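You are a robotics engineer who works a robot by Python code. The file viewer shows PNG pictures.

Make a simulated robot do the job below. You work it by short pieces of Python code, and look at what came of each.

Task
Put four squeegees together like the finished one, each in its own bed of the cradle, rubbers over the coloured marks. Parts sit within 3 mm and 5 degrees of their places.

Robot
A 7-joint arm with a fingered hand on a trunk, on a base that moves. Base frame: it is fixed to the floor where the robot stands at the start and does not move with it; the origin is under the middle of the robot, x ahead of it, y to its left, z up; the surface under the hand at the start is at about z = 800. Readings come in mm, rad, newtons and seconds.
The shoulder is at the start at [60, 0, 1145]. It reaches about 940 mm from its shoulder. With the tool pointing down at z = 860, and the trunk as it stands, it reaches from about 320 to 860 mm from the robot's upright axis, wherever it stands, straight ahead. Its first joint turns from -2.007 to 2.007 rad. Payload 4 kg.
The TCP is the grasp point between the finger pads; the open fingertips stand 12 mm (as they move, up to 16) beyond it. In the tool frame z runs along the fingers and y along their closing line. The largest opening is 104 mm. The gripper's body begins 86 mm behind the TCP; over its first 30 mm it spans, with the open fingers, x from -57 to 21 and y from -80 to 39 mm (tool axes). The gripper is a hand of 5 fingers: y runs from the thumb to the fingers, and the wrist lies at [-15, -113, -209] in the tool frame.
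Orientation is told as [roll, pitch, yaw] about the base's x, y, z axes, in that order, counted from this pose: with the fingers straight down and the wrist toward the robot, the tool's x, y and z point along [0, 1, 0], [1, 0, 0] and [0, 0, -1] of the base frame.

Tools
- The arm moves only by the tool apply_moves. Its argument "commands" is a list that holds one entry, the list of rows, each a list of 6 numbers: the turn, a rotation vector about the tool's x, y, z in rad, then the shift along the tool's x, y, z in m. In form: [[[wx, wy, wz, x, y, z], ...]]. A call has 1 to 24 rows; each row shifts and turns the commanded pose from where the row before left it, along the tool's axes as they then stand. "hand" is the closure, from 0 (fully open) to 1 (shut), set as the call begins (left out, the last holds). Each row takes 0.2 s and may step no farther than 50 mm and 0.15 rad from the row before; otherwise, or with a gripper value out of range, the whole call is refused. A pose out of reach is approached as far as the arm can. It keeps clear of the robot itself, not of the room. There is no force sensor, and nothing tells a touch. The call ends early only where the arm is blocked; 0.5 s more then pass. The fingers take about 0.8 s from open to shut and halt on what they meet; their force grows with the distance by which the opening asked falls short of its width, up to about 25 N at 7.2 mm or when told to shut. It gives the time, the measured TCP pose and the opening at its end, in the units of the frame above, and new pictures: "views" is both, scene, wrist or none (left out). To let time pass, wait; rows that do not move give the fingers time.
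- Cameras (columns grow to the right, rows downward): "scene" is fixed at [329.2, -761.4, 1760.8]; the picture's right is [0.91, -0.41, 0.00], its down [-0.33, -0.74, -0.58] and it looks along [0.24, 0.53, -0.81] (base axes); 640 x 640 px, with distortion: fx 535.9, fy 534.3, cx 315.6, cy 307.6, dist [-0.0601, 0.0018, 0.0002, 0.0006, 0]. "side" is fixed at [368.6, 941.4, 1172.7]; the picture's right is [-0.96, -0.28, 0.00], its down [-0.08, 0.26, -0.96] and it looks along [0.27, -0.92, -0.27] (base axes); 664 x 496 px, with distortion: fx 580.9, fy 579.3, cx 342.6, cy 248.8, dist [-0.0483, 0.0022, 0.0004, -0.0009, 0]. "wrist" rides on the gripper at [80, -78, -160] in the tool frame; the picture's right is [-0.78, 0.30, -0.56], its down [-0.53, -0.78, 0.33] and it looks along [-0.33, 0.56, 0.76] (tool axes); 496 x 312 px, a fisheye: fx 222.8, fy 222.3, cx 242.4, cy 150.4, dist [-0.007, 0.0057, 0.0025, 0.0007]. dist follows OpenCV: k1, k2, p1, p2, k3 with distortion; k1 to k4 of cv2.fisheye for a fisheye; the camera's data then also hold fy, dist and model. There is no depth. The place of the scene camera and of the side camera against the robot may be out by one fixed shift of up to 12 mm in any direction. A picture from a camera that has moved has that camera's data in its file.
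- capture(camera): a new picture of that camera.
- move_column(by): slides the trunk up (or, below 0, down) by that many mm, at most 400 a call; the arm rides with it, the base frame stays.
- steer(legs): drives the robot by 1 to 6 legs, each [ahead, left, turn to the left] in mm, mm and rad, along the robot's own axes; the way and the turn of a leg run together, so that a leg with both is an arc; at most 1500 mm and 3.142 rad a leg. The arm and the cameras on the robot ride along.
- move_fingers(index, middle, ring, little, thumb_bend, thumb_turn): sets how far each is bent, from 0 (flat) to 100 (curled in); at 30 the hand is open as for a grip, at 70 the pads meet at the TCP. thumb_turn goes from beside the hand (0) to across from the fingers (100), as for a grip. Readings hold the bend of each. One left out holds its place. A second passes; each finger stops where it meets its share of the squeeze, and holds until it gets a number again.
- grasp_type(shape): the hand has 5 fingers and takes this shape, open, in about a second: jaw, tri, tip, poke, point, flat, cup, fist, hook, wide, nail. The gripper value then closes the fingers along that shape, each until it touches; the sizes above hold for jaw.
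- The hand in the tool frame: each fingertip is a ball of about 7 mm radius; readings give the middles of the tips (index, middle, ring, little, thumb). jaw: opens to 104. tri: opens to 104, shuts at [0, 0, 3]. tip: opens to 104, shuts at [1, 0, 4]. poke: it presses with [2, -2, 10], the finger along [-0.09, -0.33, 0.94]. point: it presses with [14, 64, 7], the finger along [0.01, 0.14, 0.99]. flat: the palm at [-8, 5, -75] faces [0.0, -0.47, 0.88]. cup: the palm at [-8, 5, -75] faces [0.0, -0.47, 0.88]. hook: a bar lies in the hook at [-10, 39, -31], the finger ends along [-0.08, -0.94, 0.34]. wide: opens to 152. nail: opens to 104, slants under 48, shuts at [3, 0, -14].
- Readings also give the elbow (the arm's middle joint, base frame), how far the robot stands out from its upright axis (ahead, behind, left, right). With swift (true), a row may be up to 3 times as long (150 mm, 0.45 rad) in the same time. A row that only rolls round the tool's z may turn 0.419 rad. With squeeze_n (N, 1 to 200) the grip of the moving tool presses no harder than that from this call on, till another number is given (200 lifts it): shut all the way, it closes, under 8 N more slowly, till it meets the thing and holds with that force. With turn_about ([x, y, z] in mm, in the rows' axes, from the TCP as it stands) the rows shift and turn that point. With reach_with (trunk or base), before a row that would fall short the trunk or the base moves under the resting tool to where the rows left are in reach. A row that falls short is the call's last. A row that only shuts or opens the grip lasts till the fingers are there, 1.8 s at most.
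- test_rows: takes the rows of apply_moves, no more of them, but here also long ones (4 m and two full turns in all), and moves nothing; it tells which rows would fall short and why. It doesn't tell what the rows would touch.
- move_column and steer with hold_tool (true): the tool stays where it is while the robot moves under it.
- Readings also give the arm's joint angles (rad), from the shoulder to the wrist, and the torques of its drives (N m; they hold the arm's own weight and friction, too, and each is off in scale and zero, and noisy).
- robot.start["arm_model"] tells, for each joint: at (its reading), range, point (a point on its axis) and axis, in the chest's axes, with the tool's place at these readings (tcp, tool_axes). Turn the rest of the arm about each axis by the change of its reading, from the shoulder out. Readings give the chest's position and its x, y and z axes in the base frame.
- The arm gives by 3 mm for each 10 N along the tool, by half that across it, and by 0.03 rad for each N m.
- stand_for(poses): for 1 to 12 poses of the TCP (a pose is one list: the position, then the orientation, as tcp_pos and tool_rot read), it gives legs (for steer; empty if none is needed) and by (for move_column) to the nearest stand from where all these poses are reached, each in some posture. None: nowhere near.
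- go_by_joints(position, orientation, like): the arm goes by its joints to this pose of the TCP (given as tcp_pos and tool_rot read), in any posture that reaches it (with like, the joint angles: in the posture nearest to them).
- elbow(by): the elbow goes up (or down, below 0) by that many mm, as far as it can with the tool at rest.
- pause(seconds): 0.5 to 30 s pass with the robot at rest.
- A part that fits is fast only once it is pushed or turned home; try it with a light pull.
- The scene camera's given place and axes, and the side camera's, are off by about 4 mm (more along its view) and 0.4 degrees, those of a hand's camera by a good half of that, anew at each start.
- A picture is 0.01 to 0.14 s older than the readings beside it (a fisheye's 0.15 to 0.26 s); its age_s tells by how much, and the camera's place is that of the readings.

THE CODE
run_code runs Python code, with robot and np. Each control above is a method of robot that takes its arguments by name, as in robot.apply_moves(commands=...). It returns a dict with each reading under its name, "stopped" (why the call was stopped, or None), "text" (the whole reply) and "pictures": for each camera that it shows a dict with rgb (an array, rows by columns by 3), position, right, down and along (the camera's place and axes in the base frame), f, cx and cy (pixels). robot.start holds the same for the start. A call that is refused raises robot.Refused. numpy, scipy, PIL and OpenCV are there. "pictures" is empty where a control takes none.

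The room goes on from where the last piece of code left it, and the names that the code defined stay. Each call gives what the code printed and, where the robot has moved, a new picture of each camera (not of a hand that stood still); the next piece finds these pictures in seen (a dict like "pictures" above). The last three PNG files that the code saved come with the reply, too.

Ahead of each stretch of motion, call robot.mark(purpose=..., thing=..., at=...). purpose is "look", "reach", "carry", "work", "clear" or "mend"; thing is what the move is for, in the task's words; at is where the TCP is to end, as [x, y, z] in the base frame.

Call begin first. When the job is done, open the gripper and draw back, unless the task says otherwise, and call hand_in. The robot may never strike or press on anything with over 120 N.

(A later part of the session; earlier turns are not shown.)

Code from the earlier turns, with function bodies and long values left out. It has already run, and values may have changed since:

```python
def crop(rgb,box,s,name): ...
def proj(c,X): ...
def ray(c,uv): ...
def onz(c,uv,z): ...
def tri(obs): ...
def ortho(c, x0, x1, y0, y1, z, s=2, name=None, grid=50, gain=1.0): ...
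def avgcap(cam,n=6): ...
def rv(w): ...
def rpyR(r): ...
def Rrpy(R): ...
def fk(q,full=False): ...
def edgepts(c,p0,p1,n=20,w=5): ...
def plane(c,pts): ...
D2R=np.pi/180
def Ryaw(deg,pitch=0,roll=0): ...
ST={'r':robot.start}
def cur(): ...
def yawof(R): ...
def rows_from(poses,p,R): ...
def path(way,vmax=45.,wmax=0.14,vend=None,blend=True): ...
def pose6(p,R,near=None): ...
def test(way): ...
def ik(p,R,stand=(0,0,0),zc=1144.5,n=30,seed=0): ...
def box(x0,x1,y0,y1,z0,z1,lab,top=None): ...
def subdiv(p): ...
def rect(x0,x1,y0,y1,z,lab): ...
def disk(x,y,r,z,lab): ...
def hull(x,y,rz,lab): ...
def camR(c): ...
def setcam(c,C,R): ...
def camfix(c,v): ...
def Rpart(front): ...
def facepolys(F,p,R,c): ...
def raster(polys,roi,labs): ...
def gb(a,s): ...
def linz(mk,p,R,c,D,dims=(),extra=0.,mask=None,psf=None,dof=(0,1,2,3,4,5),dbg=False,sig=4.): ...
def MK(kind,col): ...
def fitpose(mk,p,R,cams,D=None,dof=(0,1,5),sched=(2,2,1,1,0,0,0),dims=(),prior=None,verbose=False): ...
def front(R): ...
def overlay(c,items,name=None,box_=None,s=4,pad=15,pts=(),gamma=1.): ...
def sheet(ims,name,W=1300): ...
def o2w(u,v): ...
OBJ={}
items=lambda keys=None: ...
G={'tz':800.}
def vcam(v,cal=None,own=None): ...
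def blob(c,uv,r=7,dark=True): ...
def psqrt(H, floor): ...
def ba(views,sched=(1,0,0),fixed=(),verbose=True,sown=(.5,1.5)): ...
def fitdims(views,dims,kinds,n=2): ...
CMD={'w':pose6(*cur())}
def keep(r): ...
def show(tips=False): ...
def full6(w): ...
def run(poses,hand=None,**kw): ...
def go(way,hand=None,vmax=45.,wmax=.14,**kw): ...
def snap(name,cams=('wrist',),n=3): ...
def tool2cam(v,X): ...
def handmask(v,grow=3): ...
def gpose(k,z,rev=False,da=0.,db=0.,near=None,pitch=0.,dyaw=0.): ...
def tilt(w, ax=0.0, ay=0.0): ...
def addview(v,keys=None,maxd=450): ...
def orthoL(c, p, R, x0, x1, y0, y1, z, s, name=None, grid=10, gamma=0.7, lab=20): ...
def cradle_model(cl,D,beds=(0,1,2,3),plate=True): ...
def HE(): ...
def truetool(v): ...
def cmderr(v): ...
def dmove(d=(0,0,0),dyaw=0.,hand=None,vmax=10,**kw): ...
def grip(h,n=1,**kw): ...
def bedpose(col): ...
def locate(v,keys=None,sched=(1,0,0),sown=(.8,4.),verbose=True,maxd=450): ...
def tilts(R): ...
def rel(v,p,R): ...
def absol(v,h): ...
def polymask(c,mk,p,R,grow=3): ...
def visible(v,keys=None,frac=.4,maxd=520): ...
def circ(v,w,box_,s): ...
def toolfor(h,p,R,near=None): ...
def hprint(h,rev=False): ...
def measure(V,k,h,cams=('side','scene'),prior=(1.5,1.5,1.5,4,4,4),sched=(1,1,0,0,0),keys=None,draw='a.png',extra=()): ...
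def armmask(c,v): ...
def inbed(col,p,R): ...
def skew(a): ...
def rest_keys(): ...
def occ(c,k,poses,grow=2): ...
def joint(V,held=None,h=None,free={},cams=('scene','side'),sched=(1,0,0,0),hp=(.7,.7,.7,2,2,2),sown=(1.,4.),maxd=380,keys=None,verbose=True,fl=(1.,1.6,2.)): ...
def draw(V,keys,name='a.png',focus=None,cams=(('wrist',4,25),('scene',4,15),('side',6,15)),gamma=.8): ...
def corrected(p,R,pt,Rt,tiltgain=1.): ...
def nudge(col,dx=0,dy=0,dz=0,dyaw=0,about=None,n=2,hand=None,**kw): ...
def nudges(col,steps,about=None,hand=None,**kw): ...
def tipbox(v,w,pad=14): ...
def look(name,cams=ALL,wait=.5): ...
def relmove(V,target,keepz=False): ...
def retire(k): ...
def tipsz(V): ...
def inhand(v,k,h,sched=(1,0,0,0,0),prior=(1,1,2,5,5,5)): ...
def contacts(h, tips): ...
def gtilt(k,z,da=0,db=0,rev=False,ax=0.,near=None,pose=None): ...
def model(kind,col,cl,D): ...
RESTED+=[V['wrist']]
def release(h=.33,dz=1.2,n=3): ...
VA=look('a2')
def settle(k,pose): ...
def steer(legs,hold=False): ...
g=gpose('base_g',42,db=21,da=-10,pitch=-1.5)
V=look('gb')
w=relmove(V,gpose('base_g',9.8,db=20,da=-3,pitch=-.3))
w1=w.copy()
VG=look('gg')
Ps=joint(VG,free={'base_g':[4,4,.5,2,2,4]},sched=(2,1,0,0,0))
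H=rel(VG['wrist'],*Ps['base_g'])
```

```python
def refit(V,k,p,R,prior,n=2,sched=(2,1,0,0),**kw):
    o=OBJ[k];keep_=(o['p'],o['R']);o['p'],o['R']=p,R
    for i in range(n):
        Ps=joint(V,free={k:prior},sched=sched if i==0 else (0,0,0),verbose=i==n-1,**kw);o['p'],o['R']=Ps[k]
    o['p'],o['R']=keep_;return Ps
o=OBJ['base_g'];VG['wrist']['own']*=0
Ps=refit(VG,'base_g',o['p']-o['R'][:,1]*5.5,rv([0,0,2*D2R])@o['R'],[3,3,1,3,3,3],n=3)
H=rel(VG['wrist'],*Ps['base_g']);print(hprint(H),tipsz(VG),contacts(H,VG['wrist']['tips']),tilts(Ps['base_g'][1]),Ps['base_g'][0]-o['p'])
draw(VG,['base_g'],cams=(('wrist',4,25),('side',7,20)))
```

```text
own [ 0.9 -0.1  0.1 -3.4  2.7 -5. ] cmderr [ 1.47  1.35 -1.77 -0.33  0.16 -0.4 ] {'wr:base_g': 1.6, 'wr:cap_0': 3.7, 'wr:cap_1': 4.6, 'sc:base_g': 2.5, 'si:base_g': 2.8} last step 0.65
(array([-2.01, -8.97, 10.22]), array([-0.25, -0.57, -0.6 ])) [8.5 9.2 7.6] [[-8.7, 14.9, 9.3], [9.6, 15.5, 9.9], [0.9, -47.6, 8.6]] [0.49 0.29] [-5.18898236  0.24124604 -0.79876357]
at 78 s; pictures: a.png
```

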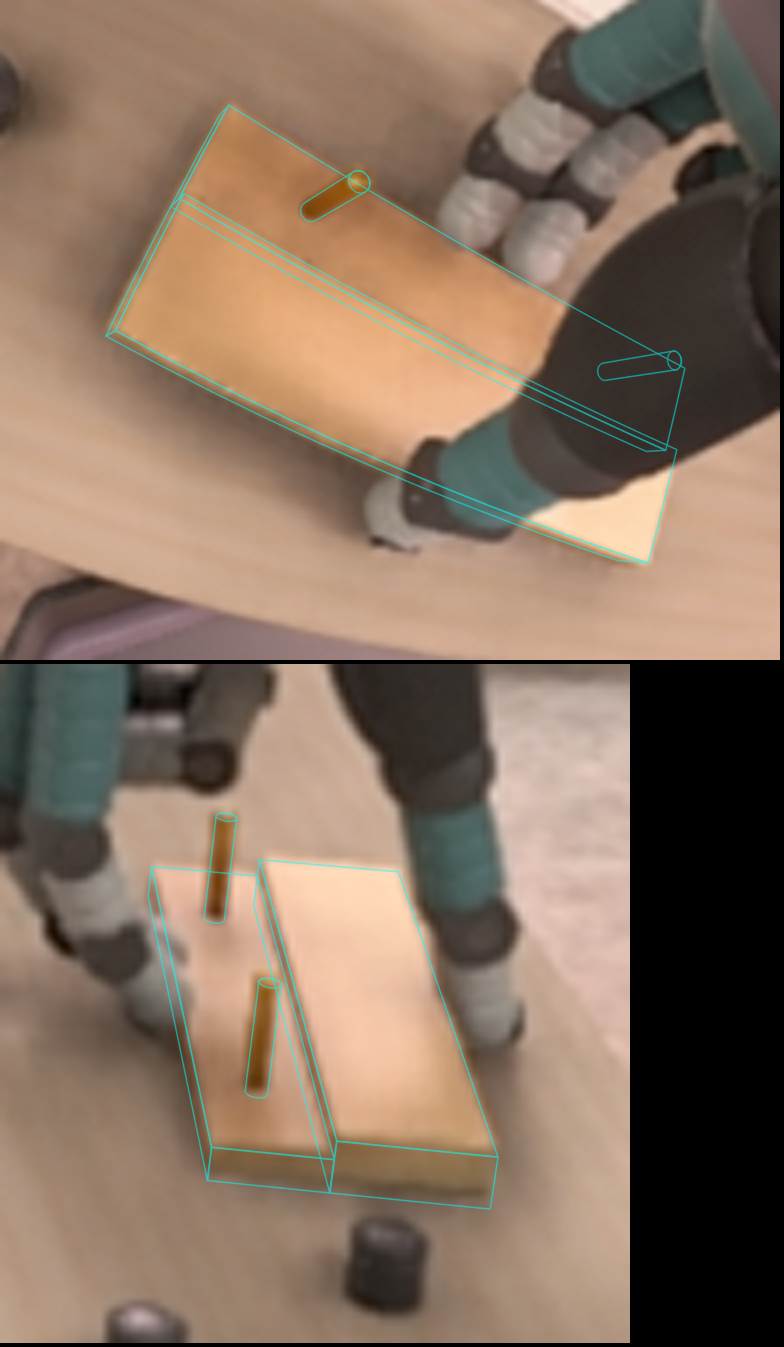

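```python
keep(robot.move_fingers(index=66,middle=66));show(True)
keep(robot.move_fingers(thumb_bend=55));show(True)
VG=look('gg2');show(True)
Ps=refit(VG,'base_g',o['p'],o['R'],[4,4,.5,2,2,4],n=3)
H=rel(VG['wrist'],*Ps['base_g']);print(hprint(H),tipsz(VG),contacts(H,VG['wrist']['tips']),tilts(Ps['base_g'][1]),Ps['base_g'][0]-o['p'])
draw(VG,['base_g'],cams=(('wrist',4,25),('side',7,20)))
```

```text
t 79.2 tcp [301.8, 134.4, 810.9, 3.09, -0.4, 0.29] err [2.35, 0.92, -0.66, -0.06, -0.19, -0.19] width 58.1 q [-0.88, 0.92, 0.3, 2.12, -1.92, 0.81, 2.84] chest [1.6, -177.9, 1145.0]
  bend [66.0, 67.0, 95.0, 96.0, 34.0, 100.0] tips [[6.9, 13.9, 3.7], [-10.6, 13.3, 2.1], [-25.2, -6.4, -54.9], [-36.1, -7.7, -61.2], [-6.2, -57.7, 1.6]] tau [-1.45, -14.27, 0.21, -2.36, -0.23, 0.4, -0.38]
t 80.3 tcp [301.6, 134.1, 812.4, 3.21, -0.17, 0.29] err [2.15, 0.62, 0.84, 0.05, 0.04, -0.19] width 47.4 q [-0.88, 0.92, 0.3, 2.13, -1.92, 0.8, 2.83] chest [1.3, -178.1, 1145.0]
  bend [64.0, 64.0, 95.0, 96.0, 35.0, 99.0] tips [[7.0, 16.9, 2.5], [-10.9, 18.1, 2.0], [-25.2, -6.4, -54.9], [-36.1, -7.7, -61.2], [-0.6, -44.8, 4.5]] tau [-0.52, -13.46, -0.39, -3.22, -0.29, 0.42, -0.34]
t 80.8 tcp [301.7, 134.2, 812.5, 3.21, -0.29, 0.29] err [2.25, 0.72, 0.94, 0.05, -0.08, -0.19] width 47.4 q [-0.88, 0.92, 0.3, 2.13, -1.92, 0.81, 2.83] chest [1.3, -178.0, 1145.0]
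  bend [64.0, 64.0, 95.0, 96.0, 35.0, 99.0] tips [[7.0, 16.9, 2.5], [-10.8, 16.2, 1.9], [-25.2, -6.4, -54.9], [-36.1, -7.7, -61.2], [-0.6, -44.8, 4.5]] tau [-0.8, -13.33, -0.5, -2.93, -0.25, 0.49, -0.31]
own [ 1.4 -0.4 -0.4 -1.6  2.2 -1. ] cmderr [ 1.2   1.19 -0.22 -0.03  0.18 -0.13] {'wr:base_g': 1.4, 'wr:cap_0': 3.7, 'wr:cap_1': 4.6, 'sc:base_g': 2.1, 'si:base_g': 1.6} last step 0.31
(array([-2.22,  1.19, 11.51]), array([ 0.28, -0.68, -0.03])) [8.5 9.  6.5] [[-9.1, 15.7, 9.2], [8.7, 15.0, 9.6], [-1.6, -46.0, 6.8]] [ 0.33 -0.25] [ 4.70227405  0.43766842 -0.5367494 ]
at 81 s; pictures: scene, wrist, side, a.png
```

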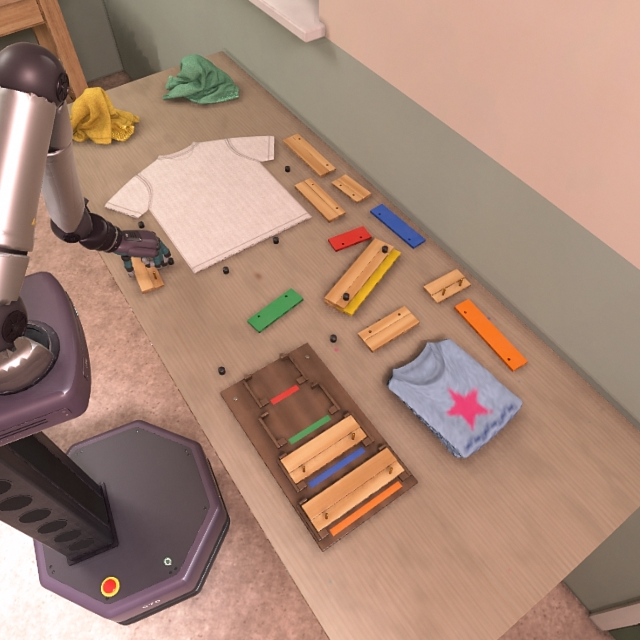

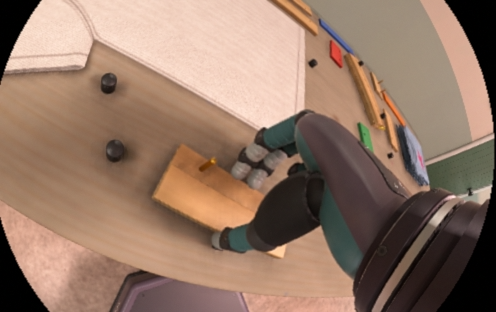

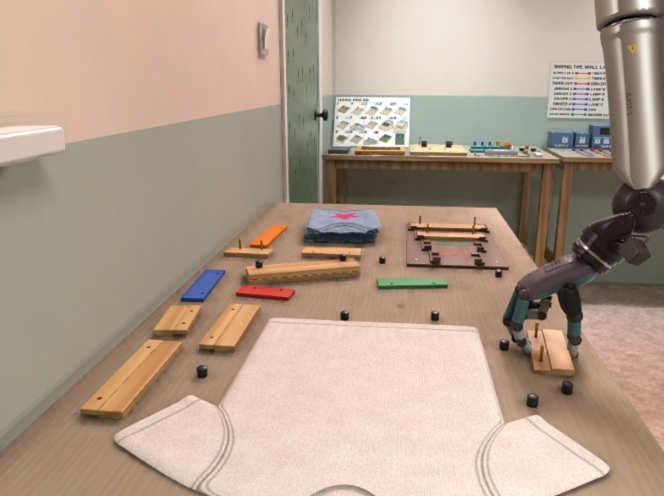

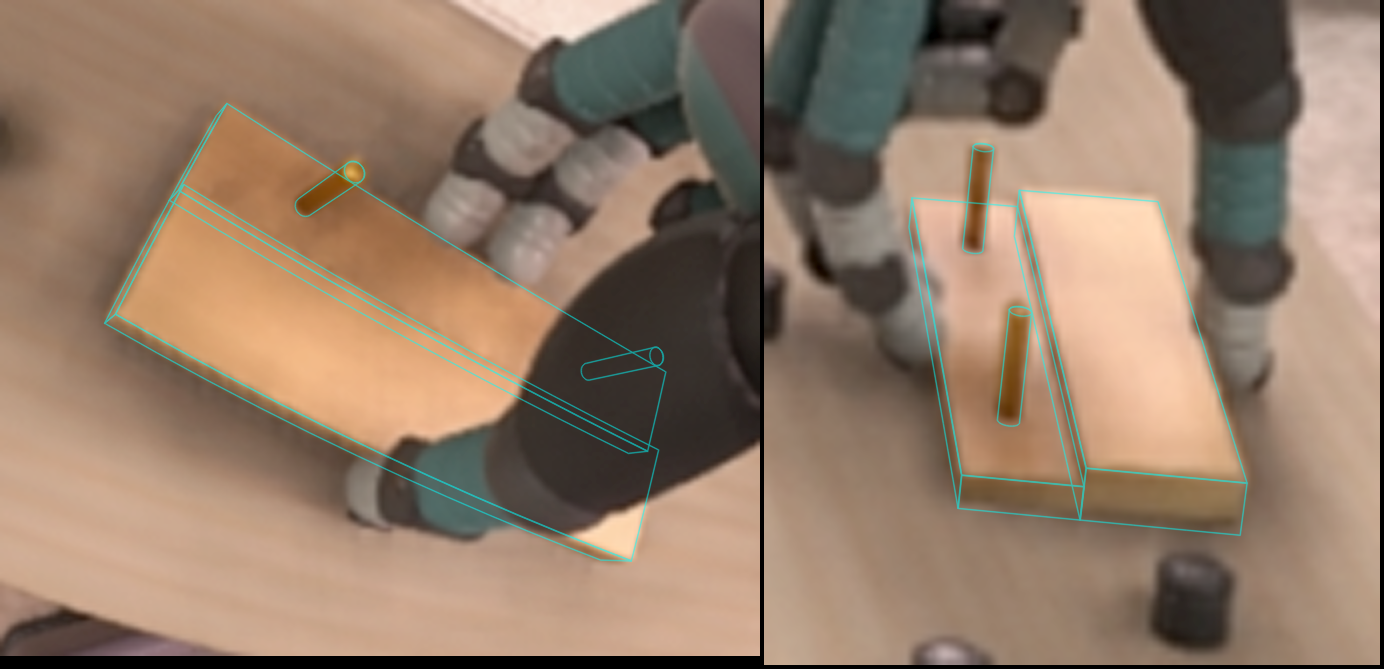

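```python
retire('base_g');bp,bR=bedpose('g')
robot.mark(purpose='carry',thing='base half of the green squeegee',at=[float(x) for x in bp+[0,0,12]])
dmove((0,0,22),vmax=9)
V=look('gl');show(True);Ps=joint(V,'base_g',(H[0]+[0,1,2],rv([3*D2R,0,0])@H[1]),hp=(1,2,3,8,3,3),sched=(2,2,1,1,0,0,0,0));H=rel(V['wrist'],*Ps['base_g']);print(hprint(H),contacts(H,V['wrist']['tips']))
draw(V,['base_g'],cams=(('wrist',4,25),('side',7,20)))
```

```text
t 82.5 tcp [301.9, 134.7, 832.4, 3.21, -0.34, 0.29] err [2.45, 1.22, -1.16, 0.05, -0.14, -0.19] width 42.9 q [-0.87, 0.85, 0.31, 2.15, -1.86, 0.79, 2.78] chest [1.5, -177.9, 1145.0]
  bend [66.0, 64.0, 95.0, 96.0, 35.0, 99.0] tips [[7.5, 15.1, 3.2], [-12.0, 17.8, 2.0], [-25.2, -6.4, -54.9], [-36.1, -7.7, -61.2], [0.5, -43.6, 5.1]] tau [-1.16, -14.4, -0.11, -3.59, -0.38, 0.73, -0.28]
own [ 1.  -0.2 -0.1 -2.3  1.6 -0.1] cmderr [ 2.37  1.58 -1.55 -0.02  0.12 -0.32] {'wr:cap_0': 3.1, 'wr:cap_1': 3.5, 'wr:base_g': 2.3, 'sc:base_g': 3.8, 'si:base_g': 2.2} last step 0.19
(array([-2.07,  2.85, 13.92]), array([ 3.18, -0.75,  1.47])) [[-9.7, 11.4, 11.5], [9.7, 14.5, 12.6], [-1.3, -46.9, 6.2]]
at 82 s; pictures: scene, wrist, side, a.png
```

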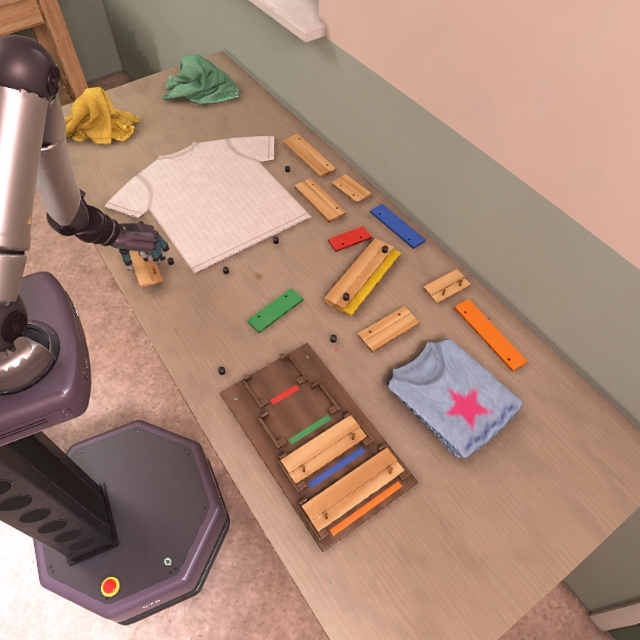

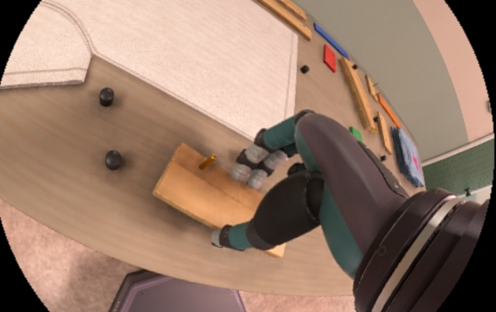

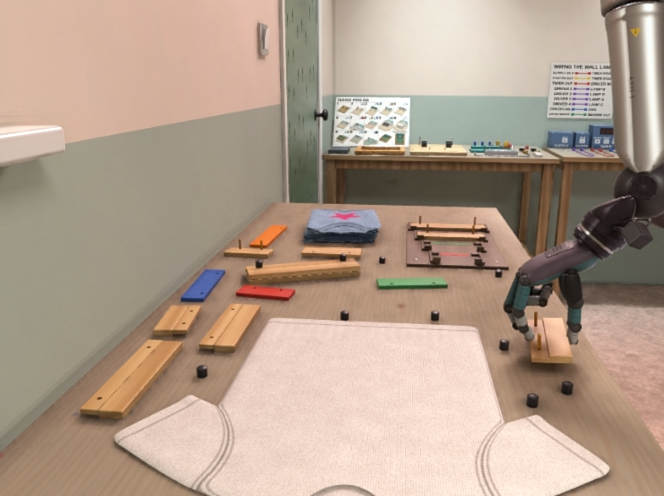

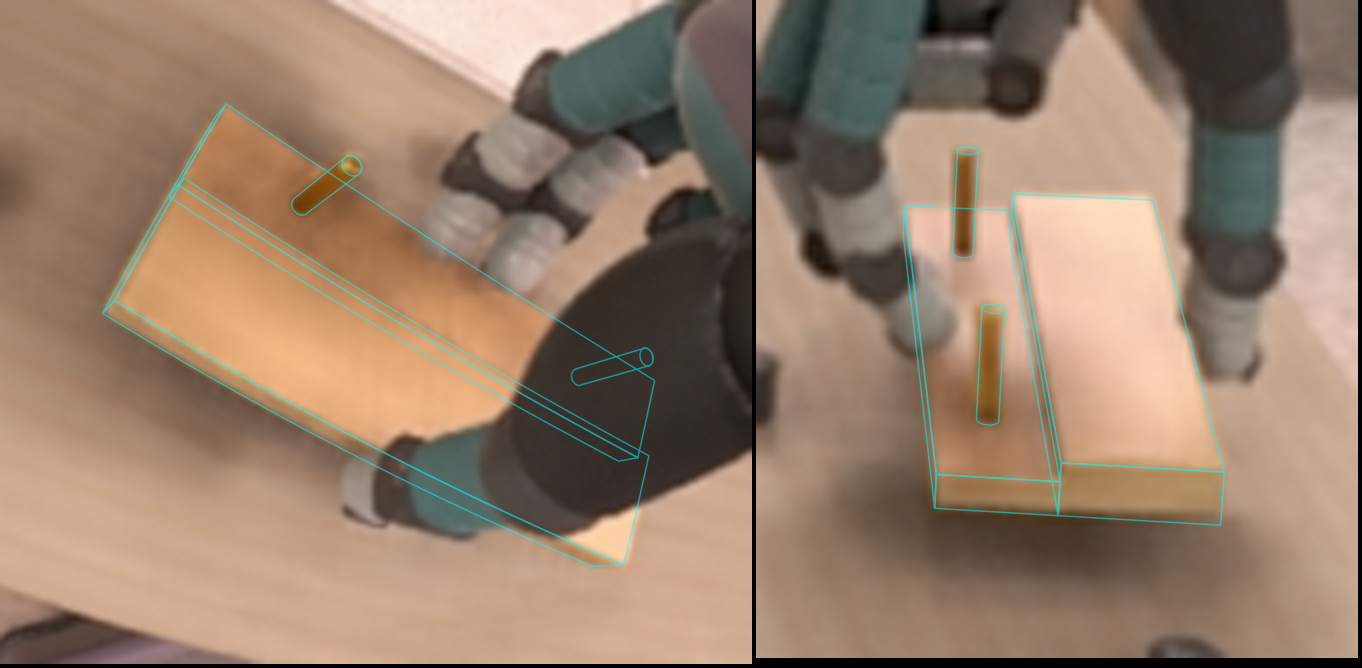

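```python
RESTED.append(V['wrist'])
V2_=look('gl2',wait=1.2);show(True);Ps=joint(V2_,'base_g',H,hp=(1,2,3,8,3,3),sched=(0,0,0,0));H=rel(V2_['wrist'],*Ps['base_g']);print(hprint(H),contacts(H,V2_['wrist']['tips']))
sheet([overlay(vcam(u[c]),[],box_=b,s=s) for c,b,s in (('wrist',(140,130,300,270),4),('side',(500,300,590,375),7)) for u in (V,V2_)],'a.png',W=1400)
```

```text
t 83.7 tcp [301.3, 135.2, 832.7, 3.21, -0.34, 0.29] err [1.85, 1.72, -0.86, 0.05, -0.14, -0.19] width 42.9 q [-0.87, 0.84, 0.31, 2.15, -1.86, 0.79, 2.77] chest [1.5, -177.9, 1145.0]
  bend [66.0, 64.0, 95.0, 96.0, 35.0, 99.0] tips [[7.5, 15.1, 3.2], [-12.0, 17.8, 2.0], [-25.2, -6.4, -54.9], [-36.1, -7.7, -61.2], [0.5, -43.6, 5.1]] tau [-1.1, -14.4, -0.07, -3.39, -0.37, 0.7, -0.31]
own [ 1.7  0.2 -1.3 -3.6  1.9 -1. ] cmderr [ 1.65  2.07 -0.96 -0.05  0.12 -0.36] {'wr:cap_0': 3.8, 'wr:cap_1': 5.0, 'wr:base_g': 4.2, 'sc:base_g': 2.6, 'si:base_g': 2.7} last step 0.27
(array([-1.97,  2.88, 14.05]), array([ 3.47, -0.57,  1.51])) [[-9.7, 11.3, 11.7], [9.8, 14.4, 12.8], [-1.2, -47.0, 6.1]]
at 84 s; pictures: scene, wrist, side, a.png
```

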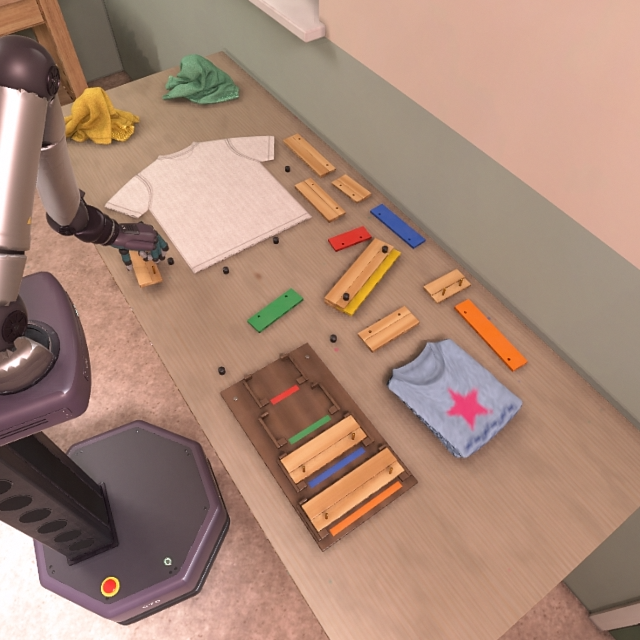

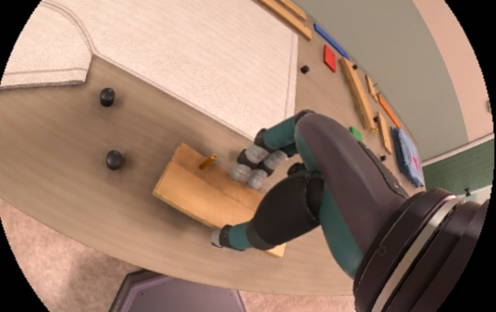

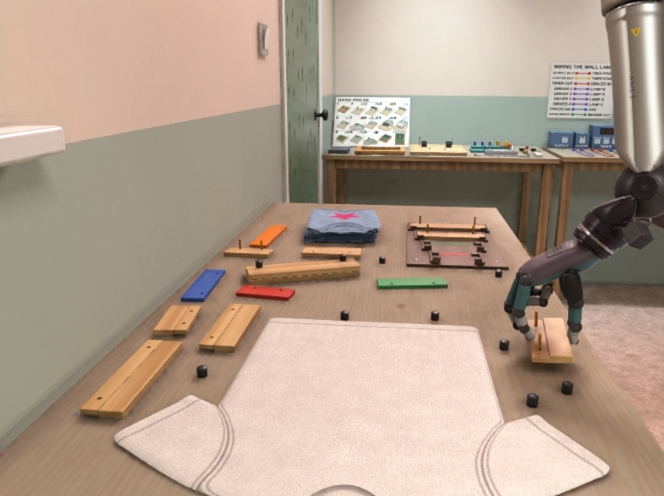

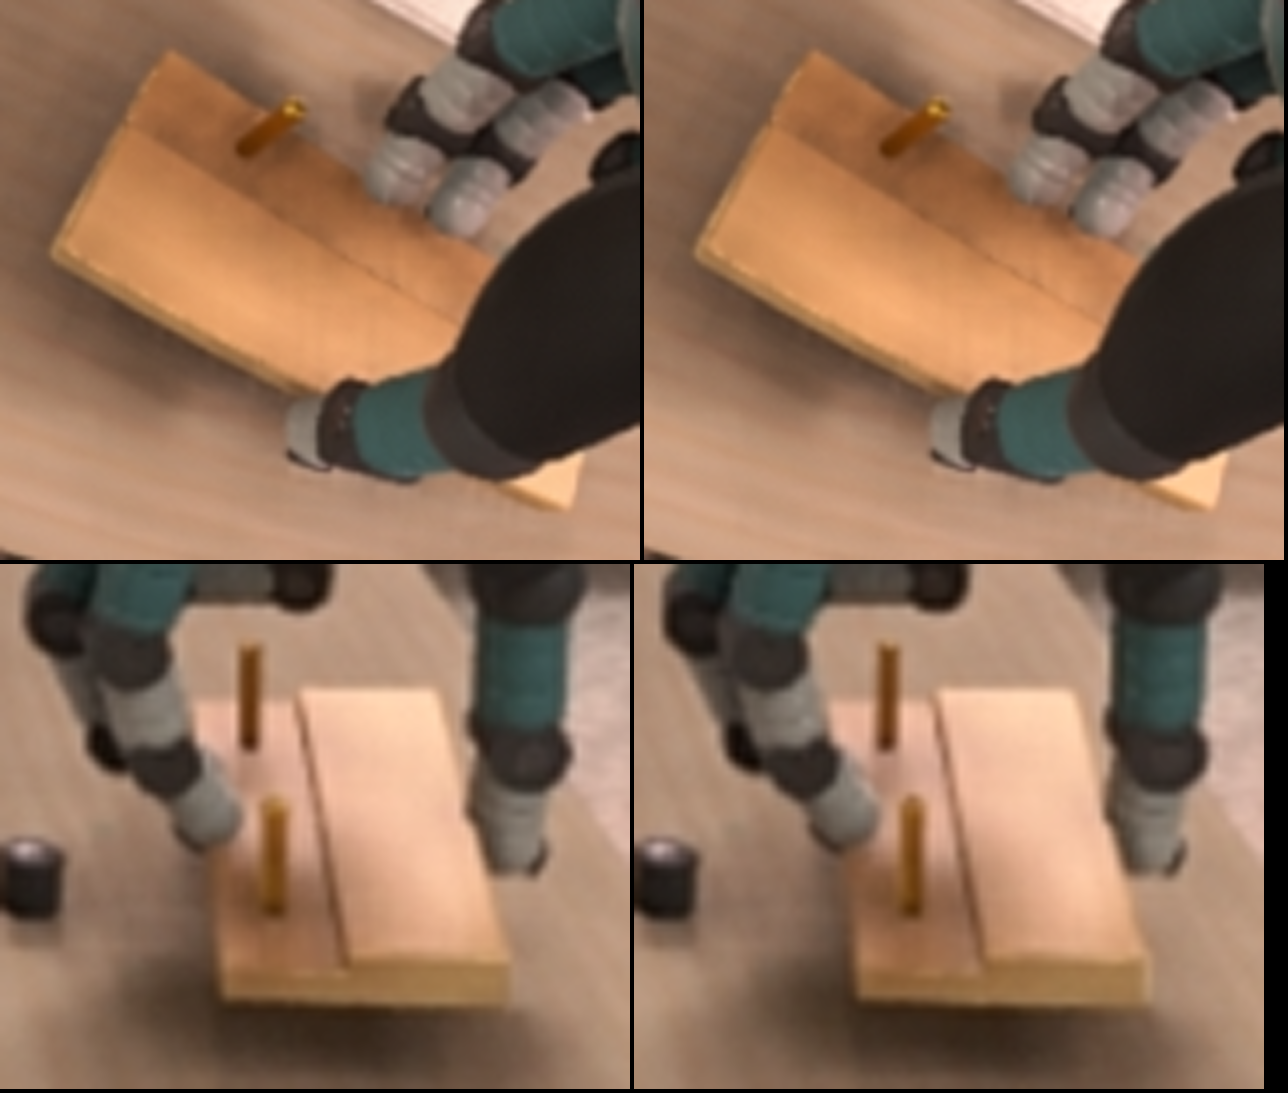

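```python
ECR=np.array([0.,1.5,-3.,0,.3,0])
w=toolfor(H,bp+[0,0,20],bR,near=-80)-ECR;a=list(CMD['w']);w1=w.copy();w1[2]+=14;w1[1]+=25;w1[0]-=4
way=[[a[0]+20,a[1]-10,852,a[3]-3,w[4],w[5]],[440,-80,856,-40,w[4],w[5]],w1,w];print(test([full6(x) for x in way]).split('\n')[0])
go(way,vmax=38,wmax=.11)
V=look('gh');show(True);assert ST['r']['gripper_width']>35
Ps=joint(V,'base_g',H,hp=(1,1,2,5,3,3),sched=(2,1,1,0,0,0),sown=(1.5,5));H=rel(V['wrist'],*Ps['base_g']);print(hprint(H),contacts(H,V['wrist']['tips']),inbed('g',*Ps['base_g']))
draw(V,['base_g'])
```

```text
every row is in reach
t 88.0 tcp [476.8, -365.0, 841.2, -78.5, -3.55, 0.4] err [1.33, -1.41, -2.62, 0.01, 0.22, -0.13] width 42.9 q [0.02, 0.87, -0.18, 1.95, -1.44, 0.53, 2.61] chest [2.2, -178.7, 1145.3]
  bend [66.0, 64.0, 95.0, 96.0, 35.0, 99.0] tips [[7.5, 15.1, 3.2], [-10.7, 16.0, 2.6], [-25.2, -6.4, -54.9], [-36.1, -7.7, -61.2], [0.5, -43.6, 5.1]] tau [-1.19, -15.55, -2.69, -4.58, -0.41, 0.78, -0.31]
own [ 0.3  0.4 -0.9  6.2 -0.3 -2.4] cmderr [ 1.01  0.1  -3.24 -0.03  0.53  0.03] {'wr:base_b': 3.6, 'wr:base_o': 3.9, 'wr:cradle': 2.9, 'wr:base_g': 1.4, 'sc:base_g': 3.5, 'si:base_g': 2.4} last step 0.08
(array([-2.17,  3.08, 14.41]), array([ 4.99, -0.83,  1.61])) [[-9.8, 10.7, 12.3], [8.4, 12.1, 12.8], [-1.2, -47.4, 5.2]] (array([-0.57,  1.72, 19.4 ]), array([-1.74, -0.25, -0.12]))
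at 88 s; pictures: scene, wrist, side, a.png
```

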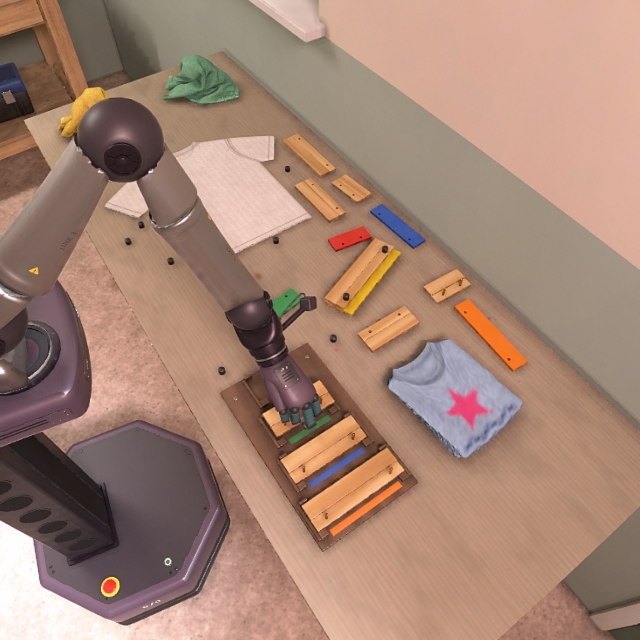

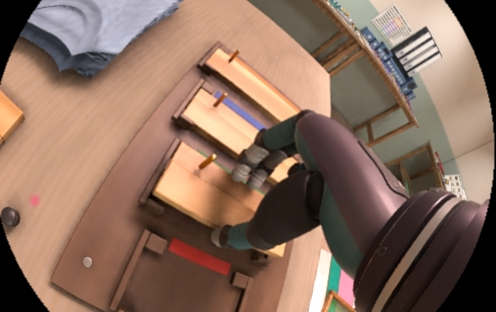

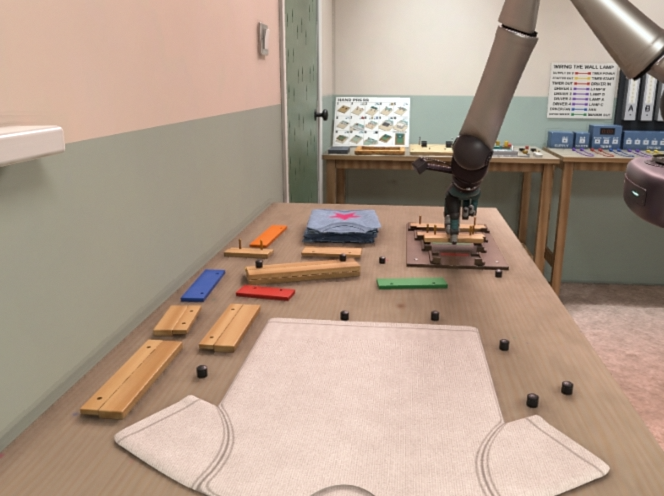

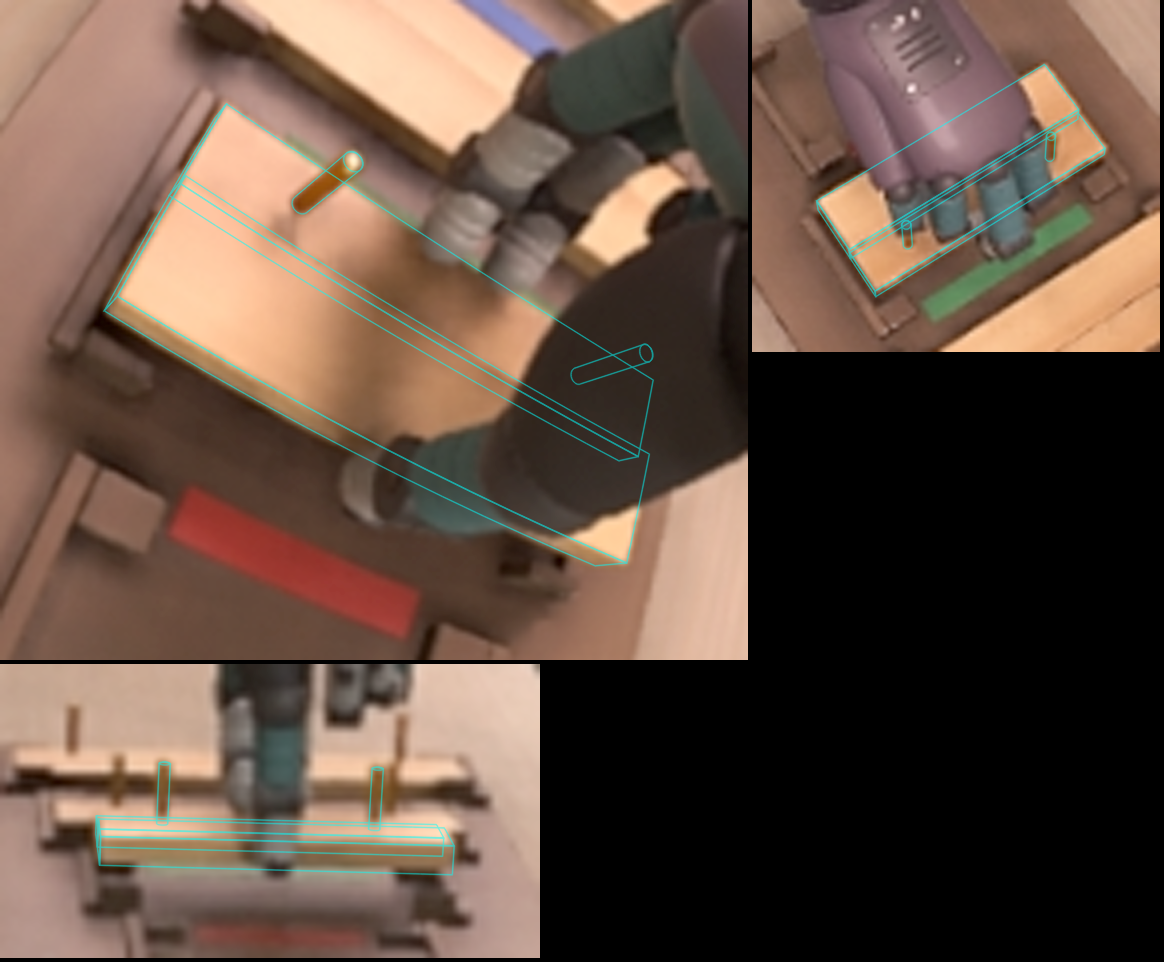

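```python
RESTED.append(V['wrist'])
def lower_to(col,k,Ps,xyz,z1=None,tg=.7,vmax=6):
    bp,bR=bedpose(col);p,R=Ps[k];way=[corrected(p,R,bp+bR@np.array(xyz,float),bR,tg)]
    if z1: way.insert(0,corrected(p,R,bp+bR@[xyz[0],xyz[1],z1],bR,tg))
    go(way,vmax=vmax,wmax=.02)
def check(name,k,col,H,**kw):
    V=look(name);show();Ps=joint(V,k,H,**{'sched':(1,0,0,0),**kw});H=rel(V['wrist'],*Ps[k]);print(hprint(H),'in bed',inbed(col,*Ps[k]));draw(V,[k]);RESTED.append(V['wrist']);return V,Ps,H
lower_to('g','base_g',Ps,(.5,.3,10),17)
V,Ps,H=check('gh2','base_g','g',H)
```

```text
t 89.7 tcp [474.7, -361.5, 834.1, -78.44, -4.98, 0.57] err [0.66, 0.52, -0.24, -0.04, 0.01, -0.09] width 42.9 q [-0.02, 0.9, -0.2, 1.95, -1.49, 0.54, 2.69] chest [2.0, -178.6, 1145.3]
own [ 0.5  0.6 -1.   5.4  0.8 -2.7] cmderr [ 1.32  0.56 -2.08 -0.23  0.3   0.07] {'wr:base_b': 2.7, 'wr:base_o': 5.5, 'wr:cradle': 3.1, 'wr:base_g': 0.9, 'sc:base_g': 3.9, 'si:base_g': 2.5} last step 0.57
(array([-2.03,  3.03, 13.77]), array([ 7.6 , -0.43,  1.56])) in bed (array([ 0.  , -0.21, 11.8 ]), array([-2.91,  0.33, -0.13]))
at 90 s; pictures: scene, wrist, side, a.png
```

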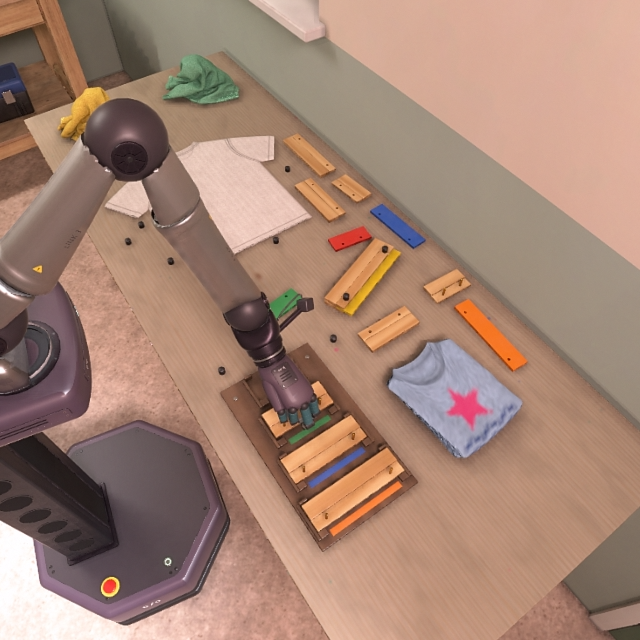

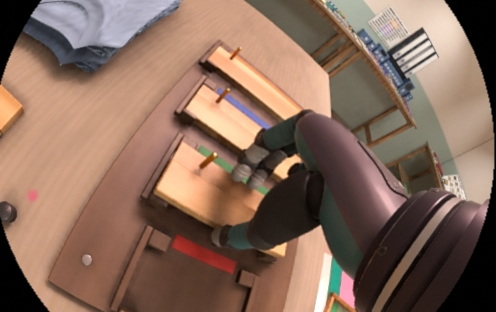

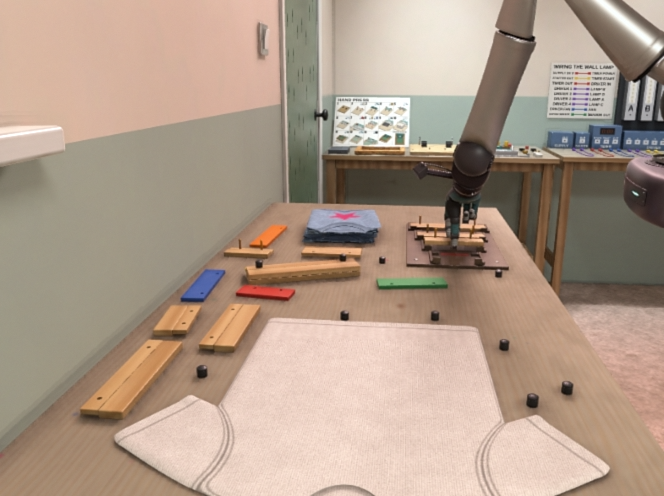

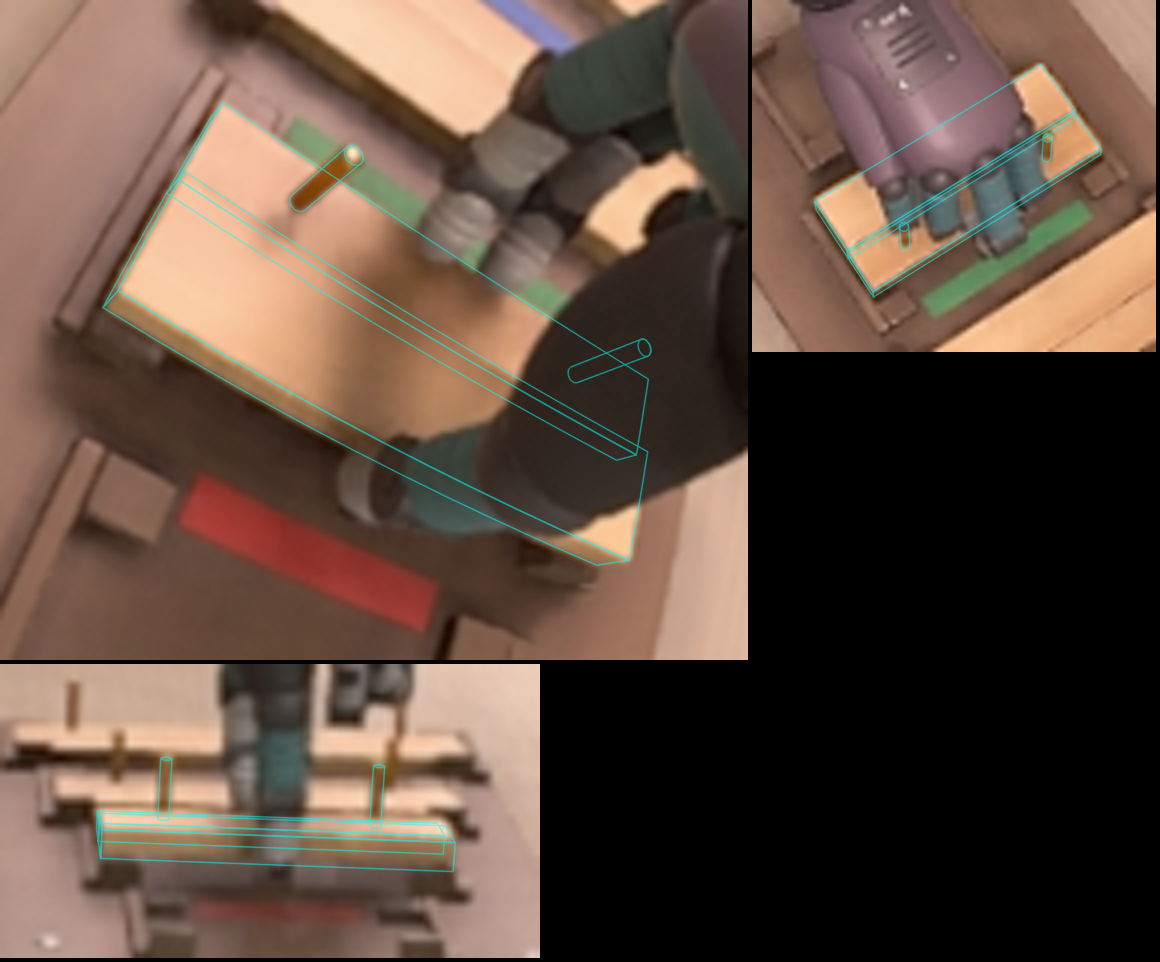

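```python
nudges('g',[(.3,.9,.8),(.5,1.7,.8),(.5,1.7,-.5),(.5,1.7,-2)])
V,Ps,H=check('gh3','base_g','g',H)
```

```text
t 91.8 tcp [474.2, -363.5, 830.6, -78.55, -5.16, 0.69] err [0.35, 0.29, -1.74, -0.15, -0.16, 0.02] width 43.2 q [-0.02, 0.91, -0.2, 1.95, -1.5, 0.54, 2.71] chest [2.2, -178.7, 1145.3]
own [ 0.5  0.3 -1.9  5.7 -1.4 -2.1] cmderr [ 0.83  1.66 -2.36 -0.25  0.19 -0.03] {'wr:base_b': 2.4, 'wr:base_o': 5.1, 'wr:cradle': 4.2, 'wr:base_g': 1.3, 'sc:base_g': 2.8, 'si:base_g': 1.8} last step 0.35
(array([-2.13,  3.13, 14.06]), array([ 7.  , -1.27,  1.52])) in bed (array([0.92, 0.47, 9.25]), array([-2.2 , -0.6 , -0.15]))
at 92 s; pictures: scene, wrist, side, a.png
```

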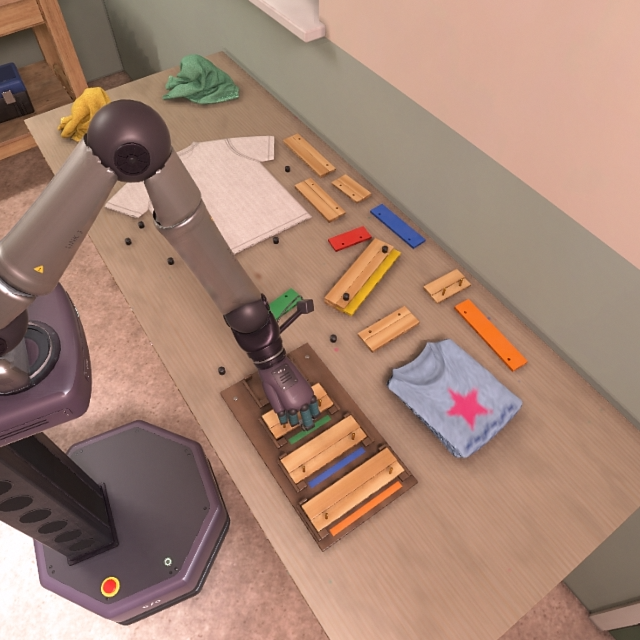

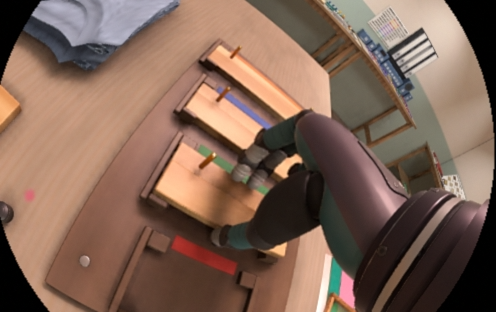

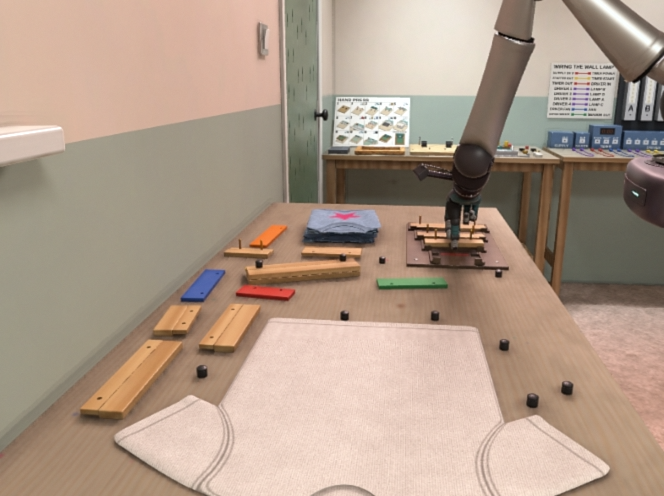

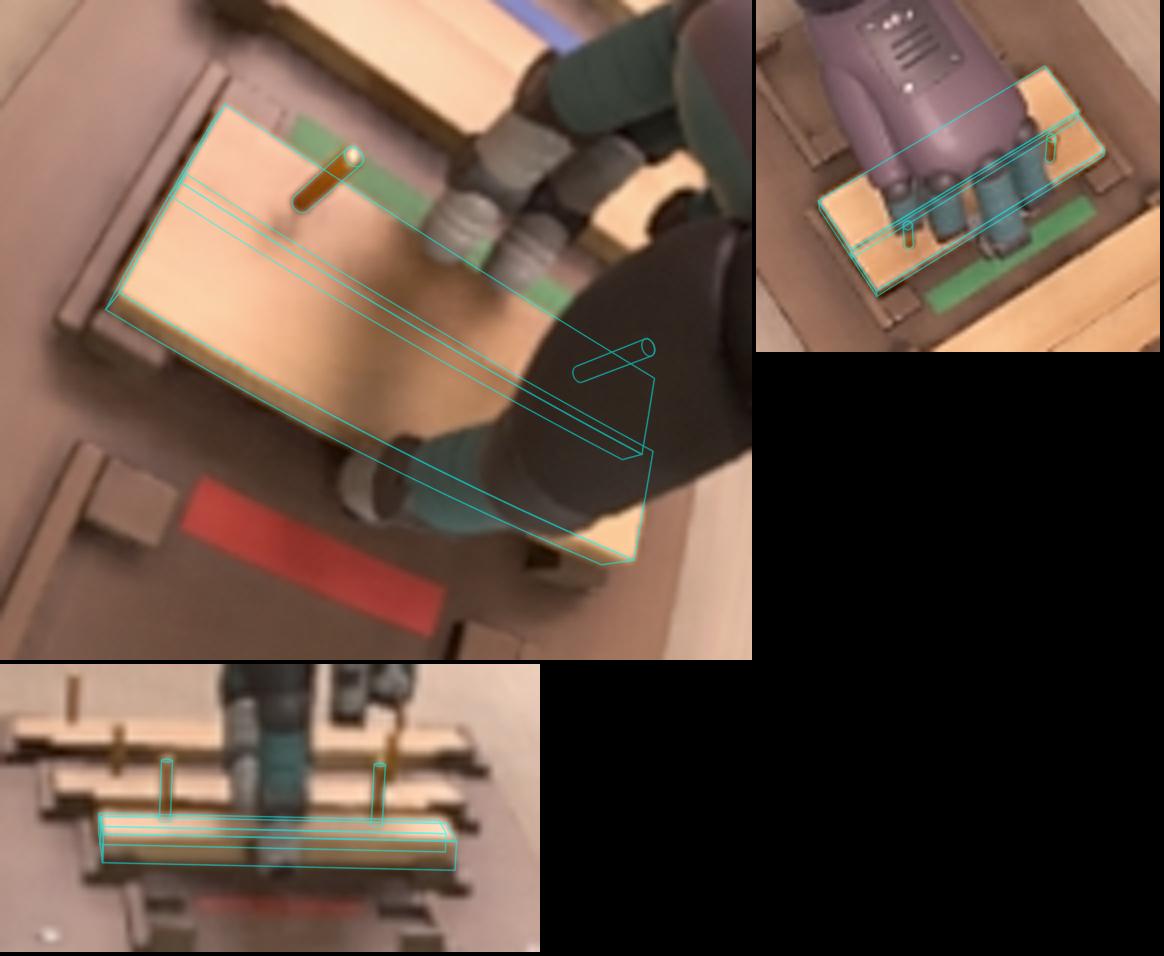

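```python
nudges('g',[(-.8,0,0),(-1.,-.2,-1.5),(-1.,-.2,-3.5),(-1.,-.2,-5.8)])
V,Ps,H=check('gh4','base_g','g',H)
```

```text
t 93.6 tcp [475.9, -363.5, 824.6, -78.55, -5.16, 0.69] err [1.1, -0.09, -1.94, -0.15, -0.16, 0.02] width 43.1 q [-0.01, 0.93, -0.18, 1.94, -1.52, 0.55, 2.72] chest [2.2, -178.7, 1145.3]
own [ 0.7  0.1 -1.4  1.4  1.2 -1.2] cmderr [ 1.07  1.49 -3.4  -0.14 -0.07 -0.05] {'wr:base_b': 2.7, 'wr:base_o': 7.0, 'wr:cradle': 2.1, 'wr:base_g': 2.1, 'sc:base_g': 3.2, 'si:base_g': 2.9} last step 0.28
(array([-2.  ,  3.09, 13.83]), array([ 7.01, -1.  ,  1.45])) in bed (array([-0.43,  0.48,  2.66]), array([-1.95, -0.35,  0.03]))
at 94 s; pictures: scene, wrist, side, a.png
```

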